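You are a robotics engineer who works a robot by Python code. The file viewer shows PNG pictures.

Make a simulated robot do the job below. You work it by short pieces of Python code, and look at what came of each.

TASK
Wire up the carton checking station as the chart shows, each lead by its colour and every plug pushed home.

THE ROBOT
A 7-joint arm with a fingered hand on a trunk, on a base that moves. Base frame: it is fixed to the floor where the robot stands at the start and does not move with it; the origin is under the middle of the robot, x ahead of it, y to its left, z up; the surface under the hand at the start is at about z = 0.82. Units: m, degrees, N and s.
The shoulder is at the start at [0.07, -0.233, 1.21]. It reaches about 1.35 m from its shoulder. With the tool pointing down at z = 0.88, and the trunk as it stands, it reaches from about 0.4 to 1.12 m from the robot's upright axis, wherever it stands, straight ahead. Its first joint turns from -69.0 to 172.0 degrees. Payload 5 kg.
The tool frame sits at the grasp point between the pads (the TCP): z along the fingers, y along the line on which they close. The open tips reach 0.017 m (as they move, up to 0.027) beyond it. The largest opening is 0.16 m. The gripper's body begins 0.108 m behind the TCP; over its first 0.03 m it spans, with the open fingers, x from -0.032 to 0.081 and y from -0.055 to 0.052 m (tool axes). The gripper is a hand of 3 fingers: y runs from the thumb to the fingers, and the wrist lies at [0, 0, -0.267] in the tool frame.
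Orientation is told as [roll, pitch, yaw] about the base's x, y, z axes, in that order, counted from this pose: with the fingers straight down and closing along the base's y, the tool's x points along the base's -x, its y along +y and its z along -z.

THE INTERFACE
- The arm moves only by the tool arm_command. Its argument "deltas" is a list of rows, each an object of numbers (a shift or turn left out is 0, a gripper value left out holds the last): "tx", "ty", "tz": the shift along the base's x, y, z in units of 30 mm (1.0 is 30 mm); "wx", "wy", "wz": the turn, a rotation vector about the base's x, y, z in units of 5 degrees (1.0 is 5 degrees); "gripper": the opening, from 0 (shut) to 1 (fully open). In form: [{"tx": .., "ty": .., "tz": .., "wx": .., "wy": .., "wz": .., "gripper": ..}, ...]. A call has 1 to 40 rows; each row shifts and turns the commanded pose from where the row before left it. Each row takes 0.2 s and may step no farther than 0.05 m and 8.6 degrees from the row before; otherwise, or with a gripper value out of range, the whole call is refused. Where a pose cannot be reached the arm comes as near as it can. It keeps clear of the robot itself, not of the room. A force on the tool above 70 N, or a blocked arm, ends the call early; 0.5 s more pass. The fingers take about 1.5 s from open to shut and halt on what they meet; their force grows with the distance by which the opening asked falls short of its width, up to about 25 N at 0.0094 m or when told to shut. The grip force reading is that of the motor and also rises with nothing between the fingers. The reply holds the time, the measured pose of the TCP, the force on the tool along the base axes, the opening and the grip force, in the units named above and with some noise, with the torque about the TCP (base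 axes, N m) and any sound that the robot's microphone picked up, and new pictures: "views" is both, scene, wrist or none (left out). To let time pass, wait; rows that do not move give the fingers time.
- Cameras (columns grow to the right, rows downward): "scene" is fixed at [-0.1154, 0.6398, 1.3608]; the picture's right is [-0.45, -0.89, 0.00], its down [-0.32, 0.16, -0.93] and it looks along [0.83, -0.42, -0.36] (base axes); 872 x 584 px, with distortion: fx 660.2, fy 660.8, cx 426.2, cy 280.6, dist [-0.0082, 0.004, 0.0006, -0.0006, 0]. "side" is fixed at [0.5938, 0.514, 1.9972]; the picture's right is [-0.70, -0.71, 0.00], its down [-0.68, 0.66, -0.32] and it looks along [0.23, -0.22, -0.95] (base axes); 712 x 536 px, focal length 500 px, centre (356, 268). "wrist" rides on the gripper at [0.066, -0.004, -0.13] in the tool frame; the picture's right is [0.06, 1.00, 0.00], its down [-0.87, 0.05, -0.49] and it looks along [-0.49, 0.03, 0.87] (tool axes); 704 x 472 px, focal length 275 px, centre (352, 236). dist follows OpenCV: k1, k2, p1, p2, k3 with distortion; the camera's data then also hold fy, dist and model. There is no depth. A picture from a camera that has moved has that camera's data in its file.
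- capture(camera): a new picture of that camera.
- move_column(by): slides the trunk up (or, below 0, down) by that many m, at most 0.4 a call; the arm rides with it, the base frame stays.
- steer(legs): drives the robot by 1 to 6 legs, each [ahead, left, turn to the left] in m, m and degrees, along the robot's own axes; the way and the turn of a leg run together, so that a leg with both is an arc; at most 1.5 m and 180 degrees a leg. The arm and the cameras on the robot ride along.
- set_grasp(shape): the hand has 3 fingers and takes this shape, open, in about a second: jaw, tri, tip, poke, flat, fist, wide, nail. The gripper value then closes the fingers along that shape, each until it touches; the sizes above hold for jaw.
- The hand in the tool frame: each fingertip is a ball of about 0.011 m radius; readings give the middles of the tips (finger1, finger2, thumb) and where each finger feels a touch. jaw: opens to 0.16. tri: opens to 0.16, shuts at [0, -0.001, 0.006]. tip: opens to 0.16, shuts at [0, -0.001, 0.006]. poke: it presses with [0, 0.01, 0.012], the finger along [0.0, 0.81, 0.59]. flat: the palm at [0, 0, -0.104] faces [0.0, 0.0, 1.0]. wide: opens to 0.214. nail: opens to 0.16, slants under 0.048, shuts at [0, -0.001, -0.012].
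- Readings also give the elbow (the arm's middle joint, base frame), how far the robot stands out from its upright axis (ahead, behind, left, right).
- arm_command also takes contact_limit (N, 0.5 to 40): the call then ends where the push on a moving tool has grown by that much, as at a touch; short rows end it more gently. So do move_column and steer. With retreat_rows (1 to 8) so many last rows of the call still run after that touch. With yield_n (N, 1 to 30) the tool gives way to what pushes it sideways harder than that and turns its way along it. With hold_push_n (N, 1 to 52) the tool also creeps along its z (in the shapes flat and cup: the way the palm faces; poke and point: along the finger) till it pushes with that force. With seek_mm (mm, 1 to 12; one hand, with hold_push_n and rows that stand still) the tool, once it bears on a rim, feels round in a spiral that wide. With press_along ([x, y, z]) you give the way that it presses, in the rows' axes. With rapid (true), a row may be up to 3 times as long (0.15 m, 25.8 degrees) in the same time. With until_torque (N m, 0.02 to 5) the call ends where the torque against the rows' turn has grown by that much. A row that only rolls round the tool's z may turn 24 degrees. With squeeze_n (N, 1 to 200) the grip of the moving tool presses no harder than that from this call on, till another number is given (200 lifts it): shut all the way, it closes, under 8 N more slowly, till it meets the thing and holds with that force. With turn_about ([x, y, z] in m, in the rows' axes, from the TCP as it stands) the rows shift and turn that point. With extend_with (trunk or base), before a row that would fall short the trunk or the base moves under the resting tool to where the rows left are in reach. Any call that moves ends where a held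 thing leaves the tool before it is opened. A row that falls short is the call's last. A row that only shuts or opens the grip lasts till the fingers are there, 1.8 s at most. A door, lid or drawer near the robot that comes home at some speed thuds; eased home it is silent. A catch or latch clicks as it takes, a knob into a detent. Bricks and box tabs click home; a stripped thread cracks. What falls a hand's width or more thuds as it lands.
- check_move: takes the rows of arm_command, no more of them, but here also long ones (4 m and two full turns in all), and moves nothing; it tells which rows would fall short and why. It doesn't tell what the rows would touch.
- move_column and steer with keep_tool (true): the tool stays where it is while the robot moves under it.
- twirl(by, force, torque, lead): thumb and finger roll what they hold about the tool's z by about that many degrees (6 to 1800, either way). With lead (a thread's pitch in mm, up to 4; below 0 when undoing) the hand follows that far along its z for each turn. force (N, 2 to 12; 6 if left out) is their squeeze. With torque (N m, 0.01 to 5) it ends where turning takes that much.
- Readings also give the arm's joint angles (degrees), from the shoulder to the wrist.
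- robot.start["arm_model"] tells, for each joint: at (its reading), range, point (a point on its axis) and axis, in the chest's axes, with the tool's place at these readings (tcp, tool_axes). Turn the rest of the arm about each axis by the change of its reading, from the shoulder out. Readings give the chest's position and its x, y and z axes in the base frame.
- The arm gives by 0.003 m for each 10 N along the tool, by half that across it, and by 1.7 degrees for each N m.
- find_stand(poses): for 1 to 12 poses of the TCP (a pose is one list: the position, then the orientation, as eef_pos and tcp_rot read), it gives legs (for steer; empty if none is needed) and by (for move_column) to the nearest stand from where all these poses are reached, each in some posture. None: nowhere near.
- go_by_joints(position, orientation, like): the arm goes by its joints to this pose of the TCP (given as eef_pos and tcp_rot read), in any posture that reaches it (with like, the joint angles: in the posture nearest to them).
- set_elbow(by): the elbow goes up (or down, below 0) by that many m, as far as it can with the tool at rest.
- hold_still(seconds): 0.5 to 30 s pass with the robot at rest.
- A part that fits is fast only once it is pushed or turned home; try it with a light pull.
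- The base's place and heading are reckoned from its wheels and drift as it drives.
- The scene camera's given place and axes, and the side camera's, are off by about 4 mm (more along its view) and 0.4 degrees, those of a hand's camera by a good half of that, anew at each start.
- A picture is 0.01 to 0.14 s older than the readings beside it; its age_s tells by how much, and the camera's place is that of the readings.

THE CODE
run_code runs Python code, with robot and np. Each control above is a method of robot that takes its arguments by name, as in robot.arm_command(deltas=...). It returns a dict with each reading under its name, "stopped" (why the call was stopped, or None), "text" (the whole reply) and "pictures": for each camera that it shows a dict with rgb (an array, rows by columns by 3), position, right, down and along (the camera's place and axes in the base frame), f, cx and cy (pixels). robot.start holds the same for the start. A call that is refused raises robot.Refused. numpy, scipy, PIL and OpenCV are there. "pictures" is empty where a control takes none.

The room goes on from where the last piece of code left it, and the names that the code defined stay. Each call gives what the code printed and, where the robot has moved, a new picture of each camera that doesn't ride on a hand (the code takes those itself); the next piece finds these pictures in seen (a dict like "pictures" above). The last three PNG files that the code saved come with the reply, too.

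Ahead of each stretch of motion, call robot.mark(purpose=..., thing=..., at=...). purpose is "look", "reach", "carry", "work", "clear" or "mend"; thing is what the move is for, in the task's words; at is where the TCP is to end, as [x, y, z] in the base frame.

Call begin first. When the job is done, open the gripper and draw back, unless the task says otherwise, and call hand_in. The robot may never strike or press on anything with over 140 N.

Request:
begin()

```text
The code runs in /workdir/runs/start0.
t: 0.0
eef_pos: [0.5879, 0.2873, 1.174]
tcp_rot: [0.0, 0.1, 0.0]
wrist_force: [0.4, -0.2, -0.4]
ft_torque: [0.01, -0.04, -0.01]
opening: 0.1597
finger_force: 0.0
shape: jaw
fingertips: [[0.0149, 0.0895, 0.007], [-0.0149, 0.0899, 0.0071], [0.0004, -0.0926, 0.0047]]
joint angles: [126.1, -5.2, -92.3, 90.4, -83.7, 35.7, 96.9]
elbow: [0.5188, -0.1446, 1.536]
trunk travel left (down, up): [-0.6, 0.34]
robot x, y, heading: [0.0029, -0.0001, 0.2]
stands out: [0.644, 0.28, 0.389, 0.309]
chest position: [0.0053, -0.0012, 1.2087]
chest axes: [[1.0, 0.0, -0.0042], [0.0, 1.0, 0.0005], [0.0042, -0.0005, 1.0]]
at 0 s; pictures: scene, side
```

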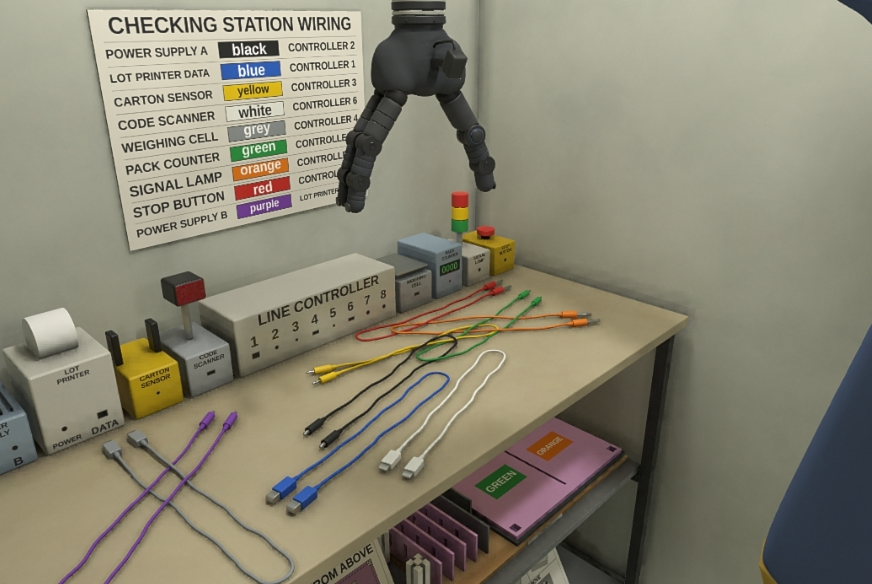

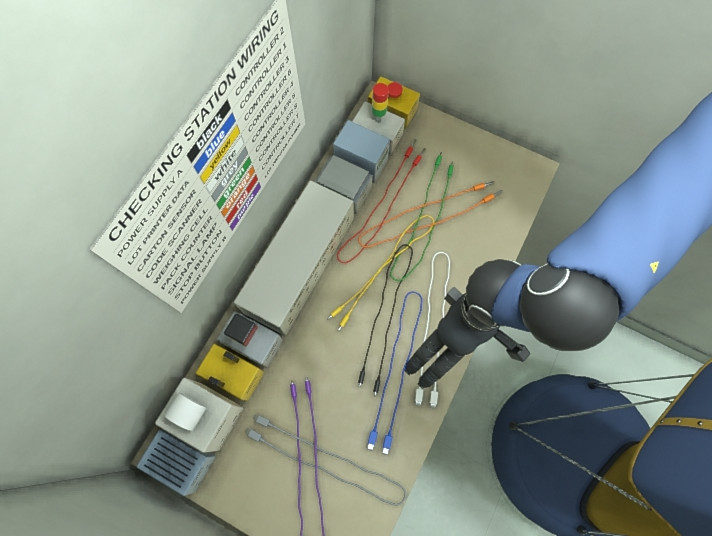

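```python
import numpy as np, cv2, os, json
from PIL import Image
print(robot.start.keys())
for k,v in robot.start.items():
    if k not in('pictures','text'): print(k, v)
for c,p in robot.start['pictures'].items():
    print(c, {k:v for k,v in p.items() if k!='rgb'}, p['rgb'].shape)
w=robot.capture(camera='wrist')
print(w['text'])
print({k:v for k,v in w['pictures']['wrist'].items() if k!='rgb'})
def save(img,name,s=1,box=None):
    im=Image.fromarray(img)
    if box: im=im.crop(box)
    if s!=1: im=im.resize((int(im.width*s),int(im.height*s)),Image.LANCZOS)
    im.save(name)
save(w['pictures']['wrist']['rgb'],'w0.png',2)
save(robot.start['pictures']['scene']['rgb'],'s0.png',2)
save(robot.start['pictures']['side']['rgb'],'d0.png',2)
```

```text
dict_keys(['stopped', 'text', 't', 'eef_pos', 'tcp_rot', 'wrist_force', 'ft_torque', 'opening', 'finger_force', 'shape', 'fingertips', 'joint angles', 'elbow', 'trunk travel left (down, up)', 'robot x, y, heading', 'stands out', 'chest position', 'chest axes', 'pictures', 'arm_model'])
stopped None
t 0.0
eef_pos [0.5879, 0.2873, 1.174]
tcp_rot [0.0, 0.1, 0.0]
wrist_force [0.4, -0.2, -0.4]
ft_torque [0.01, -0.04, -0.01]
opening 0.1597
finger_force 0.0
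shape jaw
fingertips [[0.0149, 0.0895, 0.007], [-0.0149, 0.0899, 0.0071], [0.0004, -0.0926, 0.0047]]
joint angles [126.1, -5.2, -92.3, 90.4, -83.7, 35.7, 96.9]
elbow [0.5188, -0.1446, 1.536]
trunk travel left (down, up) [-0.6, 0.34]
robot x, y, heading [0.0029, -0.0001, 0.2]
stands out [0.644, 0.28, 0.389, 0.309]
chest position [0.0053, -0.0012, 1.2087]
chest axes [[1.0, 0.0, -0.0042], [0.0, 1.0, 0.0005], [0.0042, -0.0005, 1.0]]
arm_model {'at': [126.13, -5.25, -92.26, 90.38, -83.69, 35.73, 96.93], 'range': [[-66.0, 170.0], [-23.0, 147.0], [-147.0, 147.0], [2.0, 144.0], [-84.0, 84.0], [-115.0, 115.0], [-172.0, 172.0]], 'point': [[0.0649, -0.1447, 0.0009], [0.0649, -0.2326, 0.0009], [0.2, -0.2172, 0.1004], [0.5134, -0.1436, 0.3293], [0.52, 0.2819, 0.3132], [0.5752, 0.2885, 0.2371], [0.5756, 0.2885, 0.1821]], 'axis': [[0.0, -1.0, 0.0005], [0.593, -0.0004, -0.8052], [0.8019, 0.0917, 0.5904], [-0.5954, 0.0396, 0.8025], [0.8015, 0.0983, 0.5898], [-0.1206, 0.9927, -0.0015], [0.0073, -0.0006, -1.0]], 'slides': [False, False, False, False, False, False, False], 'tcp': [0.5772, 0.2883, -0.0296], 'tool_axes': [[-1.0, -0.0001, -0.0073], [-0.0001, 1.0, -0.0006], [0.0073, -0.0006, -1.0]]}
scene {'position': array([-0.1154,  0.6398,  1.3608]), 'right': array([-0.4531, -0.8915,  0.    ]), 'down': array([-0.3203,  0.1628, -0.9332]), 'along': array([ 0.8319, -0.4228, -0.3593]), 'f': 660.2, 'cx': 426.2, 'cy': 280.6, 'fy': 660.8, 'dist': array([-0.0082,  0.004 ,  0.0006, -0.0006,  0.    ]), 'model': 'radial', 'age_s': 0.088} (584, 872, 3)
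wrist {'position': array([0.5217, 0.2828, 1.3046]), 'right': array([-6.32e-02,  9.98e-01, -3.00e-04]), 'down': array([0.8694, 0.0553, 0.4909]), 'along': array([ 0.49  ,  0.0308, -0.8712]), 'f': 274.7, 'cx': 352.0, 'cy': 236.0, 'age_s': 0.049} (472, 704, 3)
side {'position': array([0.5938, 0.514 , 1.9972]), 'right': array([-0.7009, -0.7133,  0.    ]), 'down': array([-0.6761,  0.6644, -0.3185]), 'along': array([ 0.2272, -0.2232, -0.9479]), 'f': 499.6, 'cx': 356.0, 'cy': 268.0, 'age_s': 0.06} (536, 712, 3)
taken
{'position': array([0.5217, 0.2828, 1.3046]), 'right': array([-6.32e-02,  9.98e-01, -3.00e-04]), 'down': array([0.8694, 0.0553, 0.4909]), 'along': array([ 0.49  ,  0.0308, -0.8712]), 'f': 274.7, 'cx': 352.0, 'cy': 236.0, 'age_s': 0.049}
at 0 s; pictures: w0.png, s0.png, d0.png
```

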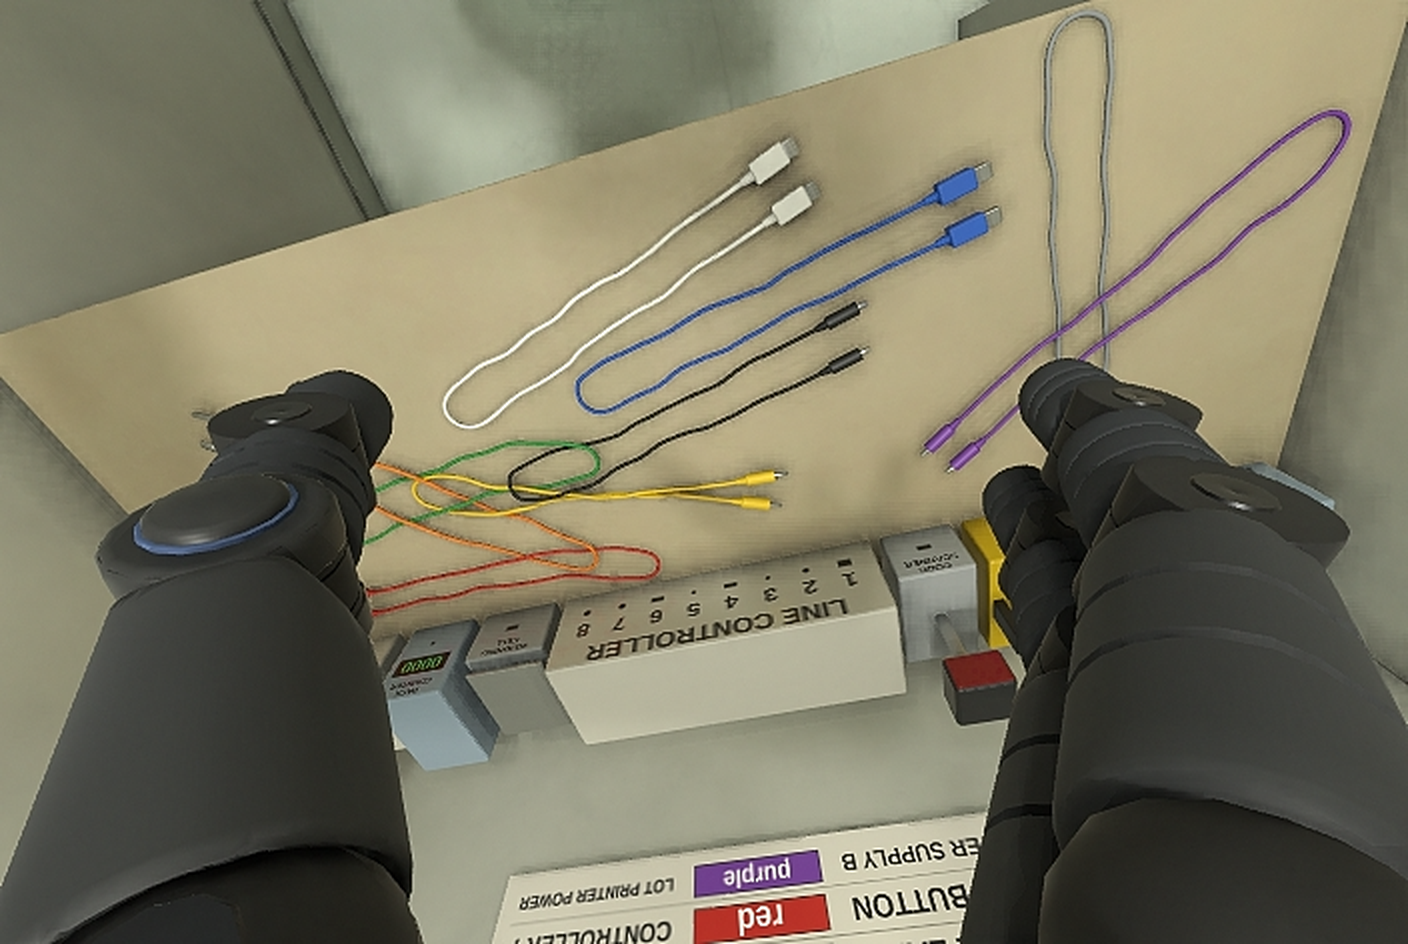

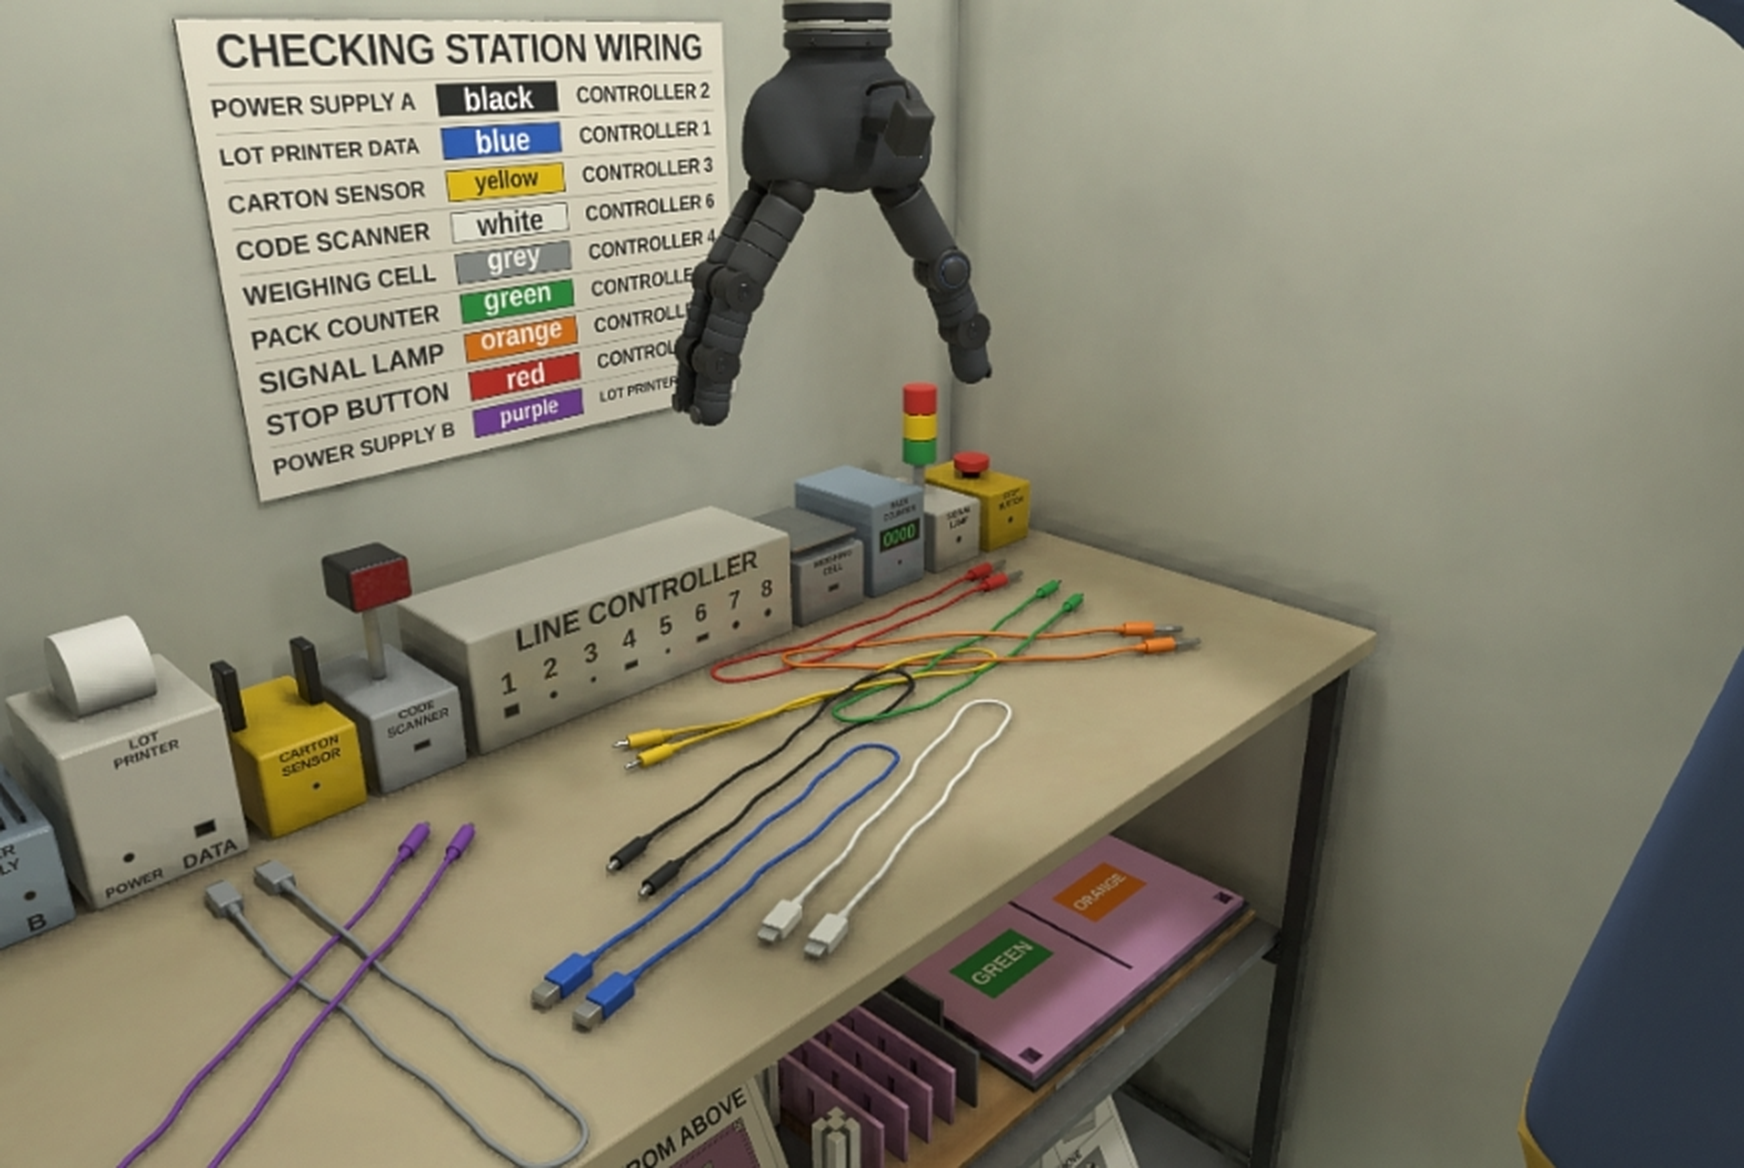

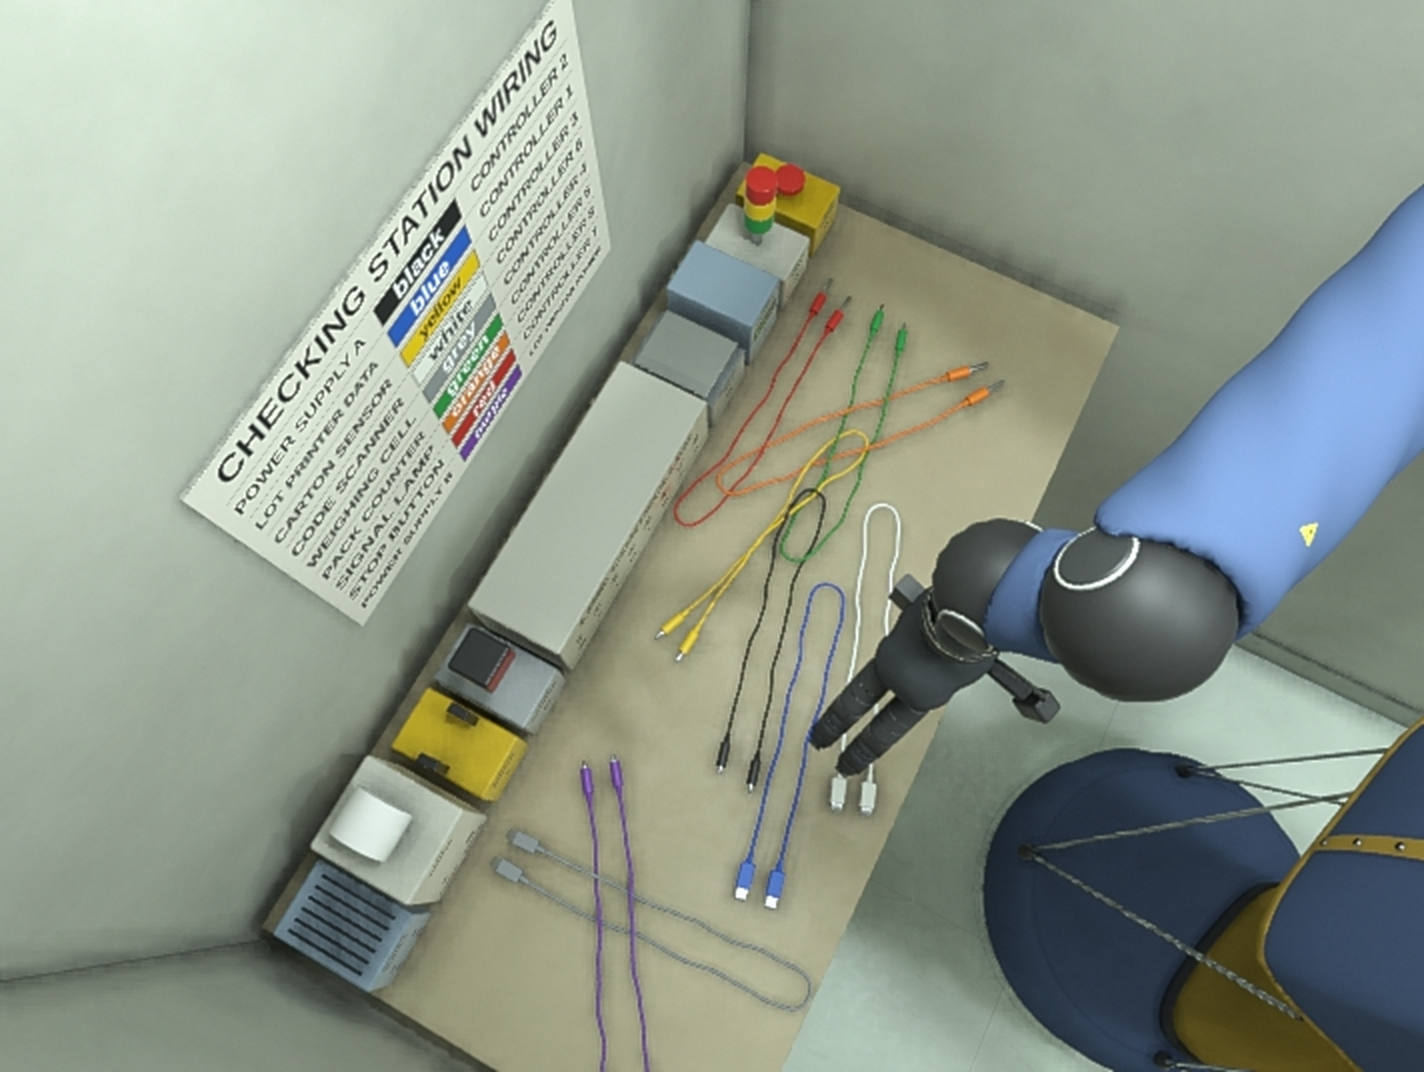

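```python
import time
def cap(cam,n=1):
    ims=[];p=None
    for i in range(n):
        r=robot.capture(camera=cam); p=r['pictures'][cam]; ims.append(p['rgb'].astype(np.float32))
    q=dict(p); q['rgb']=np.clip(np.mean(ims,0)+0.5,0,255).astype(np.uint8)
    return q
t0=time.time()
S0=cap('scene',6); D0=cap('side',6); W0=cap('wrist',6)
print(time.time()-t0)
def crop(p,box,s,name,grid=True,step=None):
    img=p['rgb'] if isinstance(p,dict) else p
    x0,y0,x1,y1=[int(b) for b in box]
    im=Image.fromarray(img).crop((x0,y0,x1,y1)).resize((int((x1-x0)*s),int((y1-y0)*s)),Image.BICUBIC)
    a=np.array(im).copy()
    if grid:
        step=step or (10 if s>=6 else 20)
        for x in range((x0//step+1)*step,x1,step):
            X=int((x-x0+0.5)*s); cv2.line(a,(X,0),(X,8),(255,0,0),1); cv2.putText(a,str(x),(X-12,20),0,0.4,(255,0,0),1)
        for y in range((y0//step+1)*step,y1,step):
            Y=int((y-y0+0.5)*s); cv2.line(a,(0,Y),(8,Y),(255,0,0),1); cv2.putText(a,str(y),(10,Y+4),0,0.4,(255,0,0),1)
    if name: Image.fromarray(a).save(name)
    return a
crop(D0,(190,0,330,200),6,'a.png')
crop(S0,(190,240,420,390),6,'b.png')
crop(S0,(0,300,260,500),5,'c.png')
```

```text
13.624396324157715
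at 0 s; pictures: a.png, b.png, c.png
```

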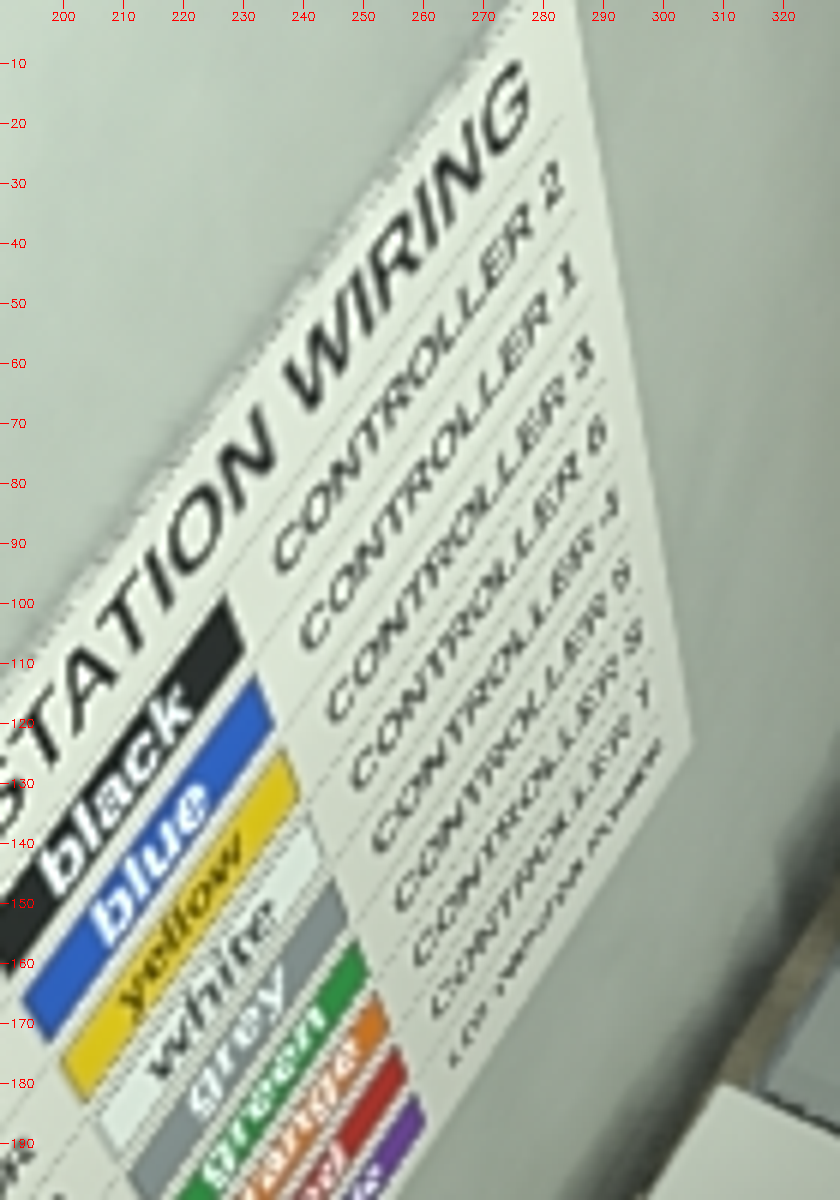

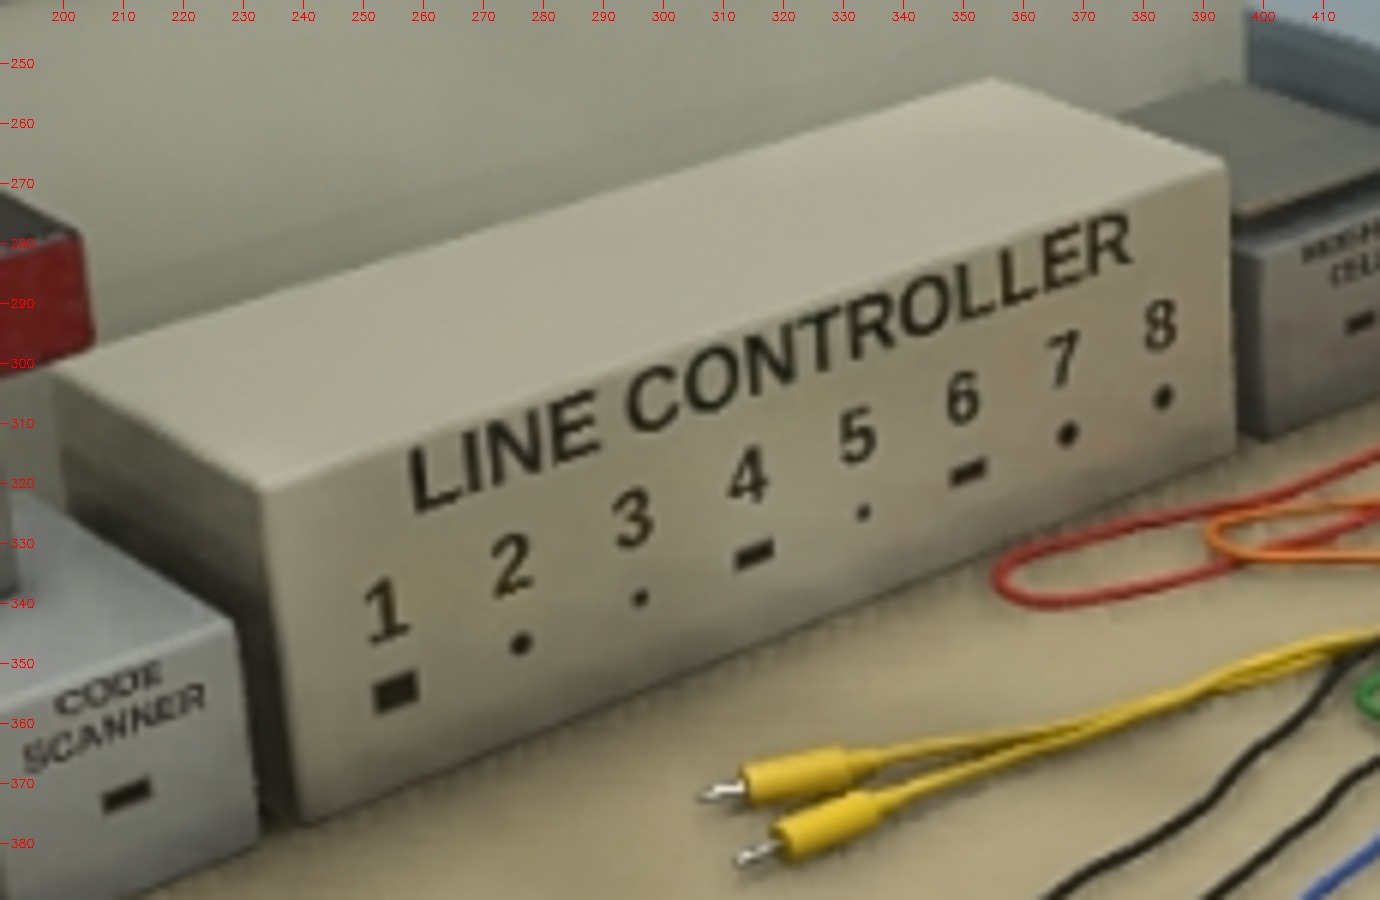

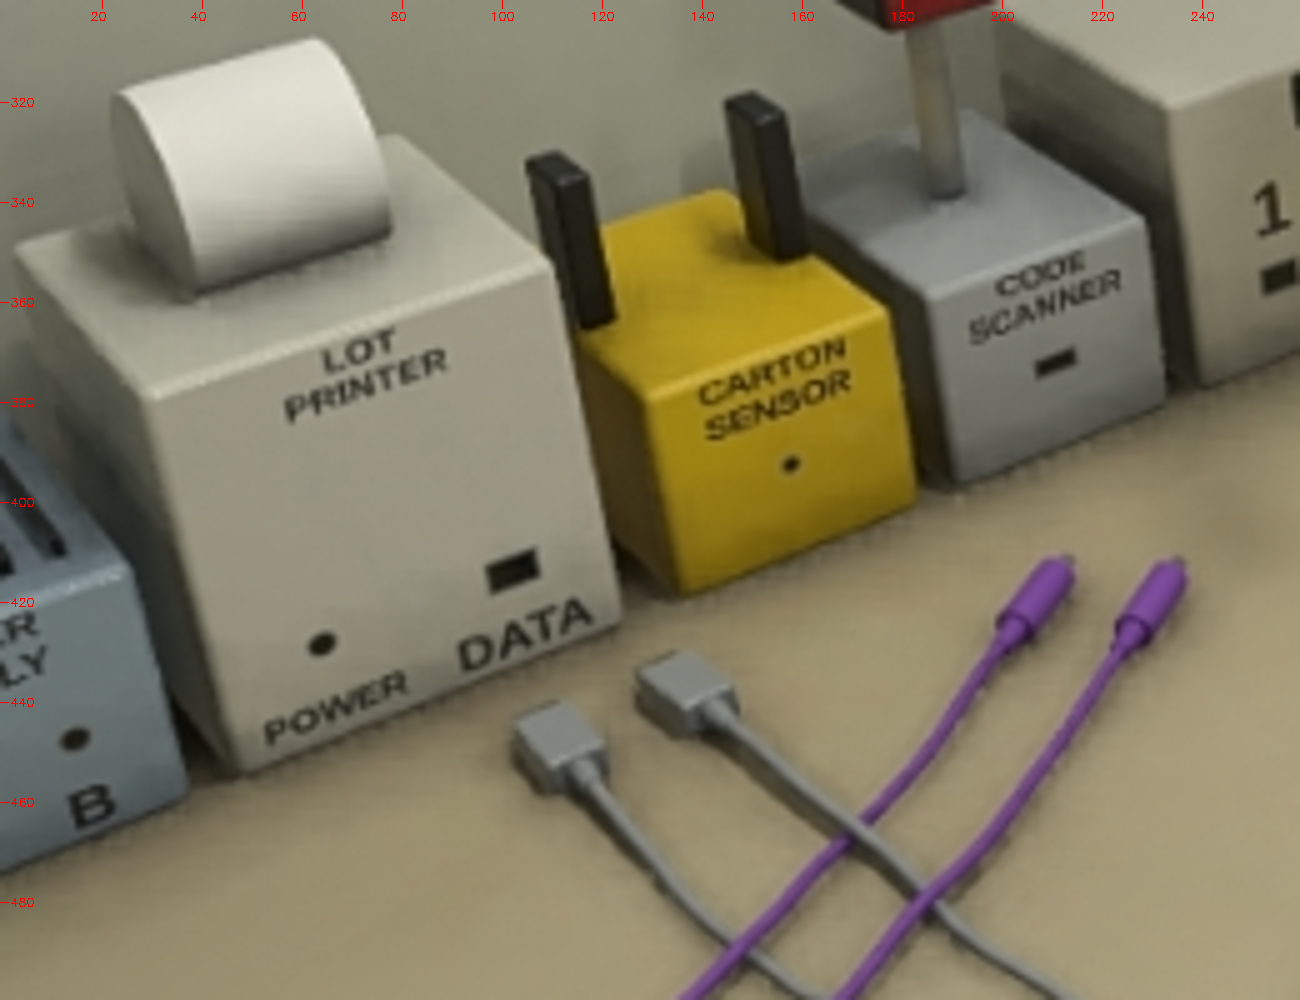

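```python
crop(W0,(180,230,520,400),4,'a.png')
crop(W0,(350,50,520,260),6,'b.png')
crop(S0,(385,180,620,345),6,'c.png')
```

```text
at 0 s; pictures: a.png, b.png, c.png
```

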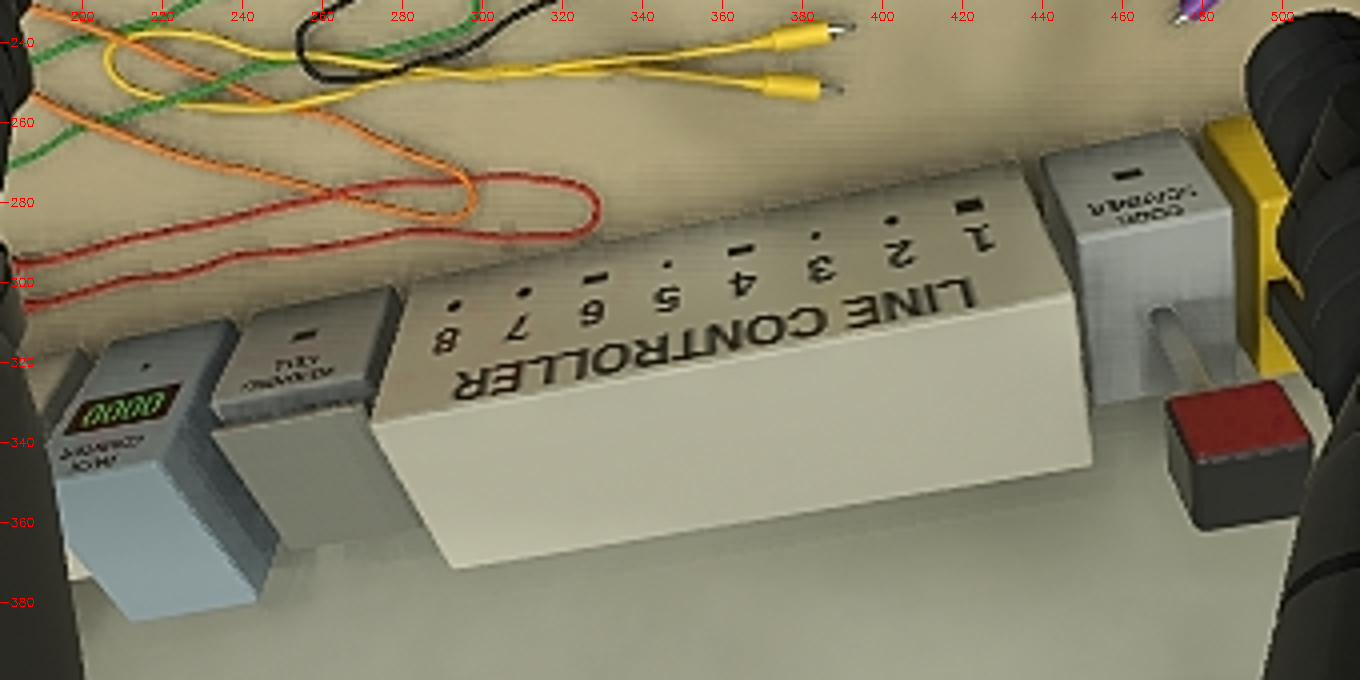

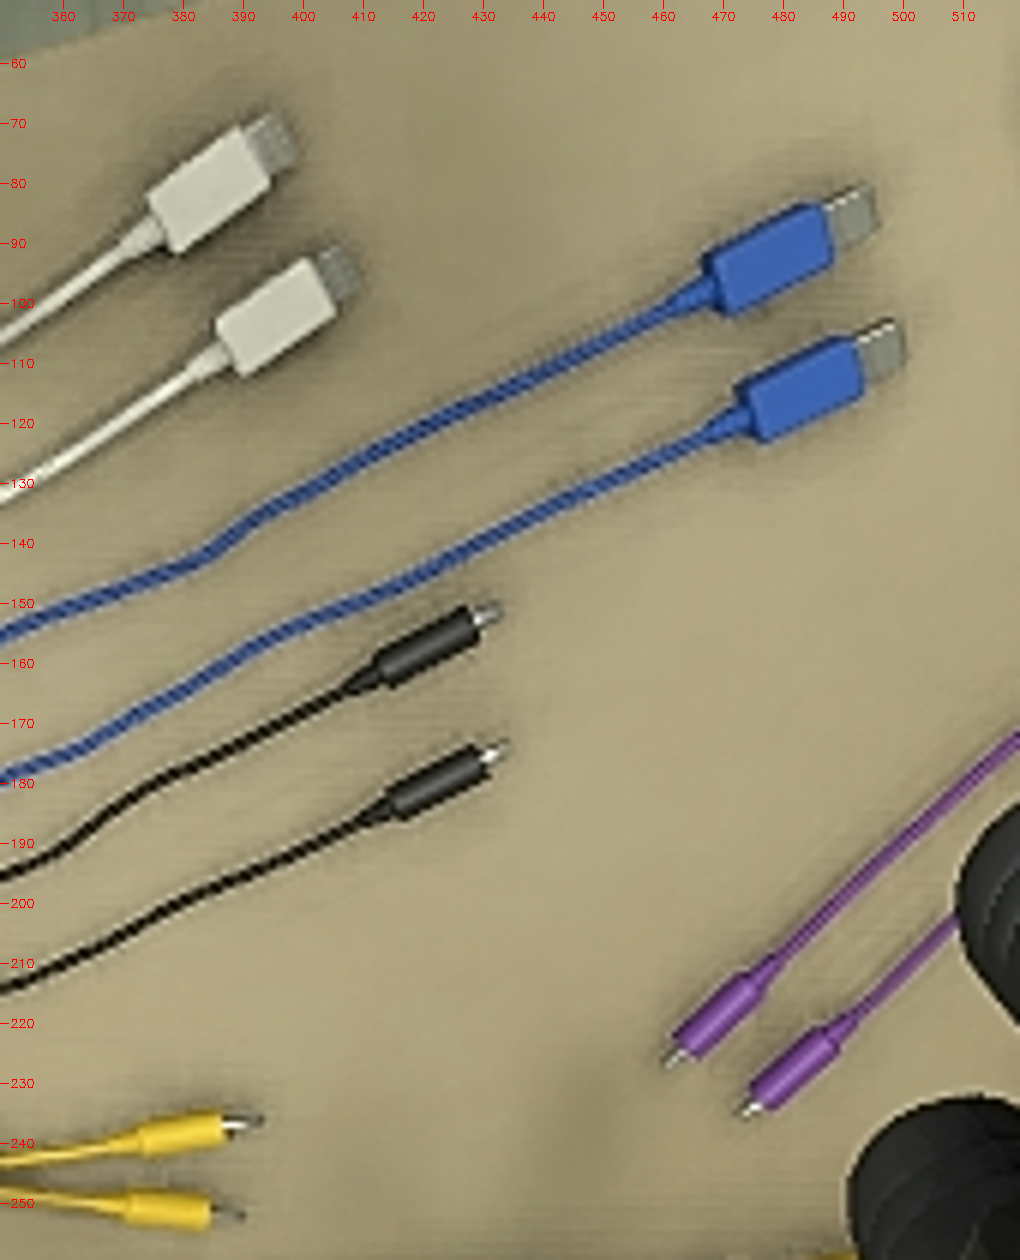

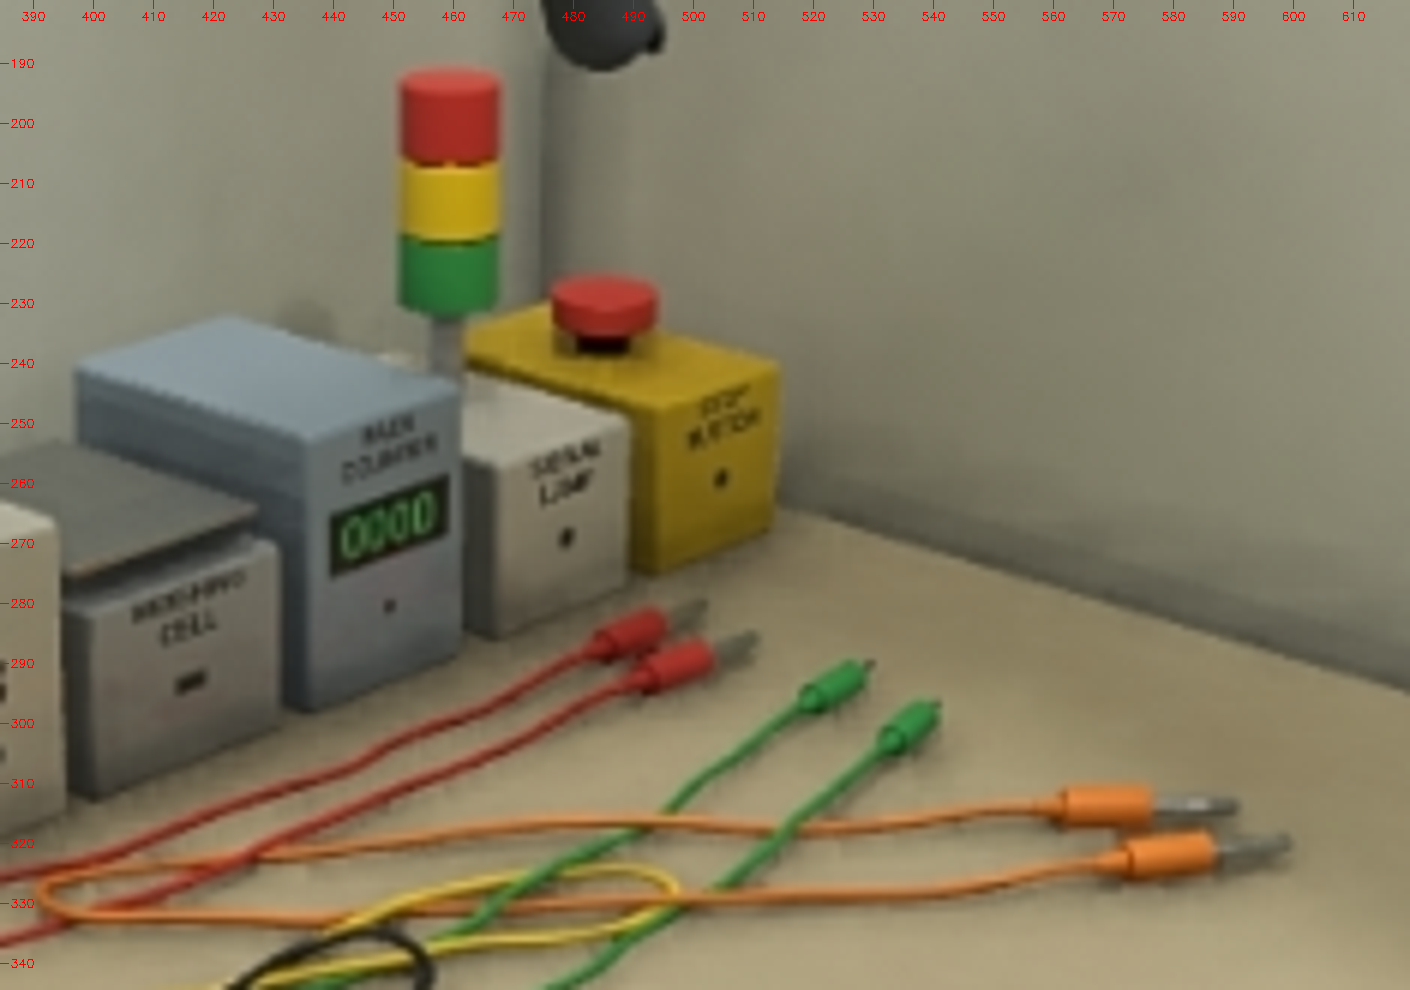

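```python
crop(S0,(250,390,450,530),7,'a.png')
crop(D0,(230,290,460,470),6,'b.png')
crop(D0,(300,65,570,290),5,'c.png')
```

```text
at 0 s; pictures: a.png, b.png, c.png
```

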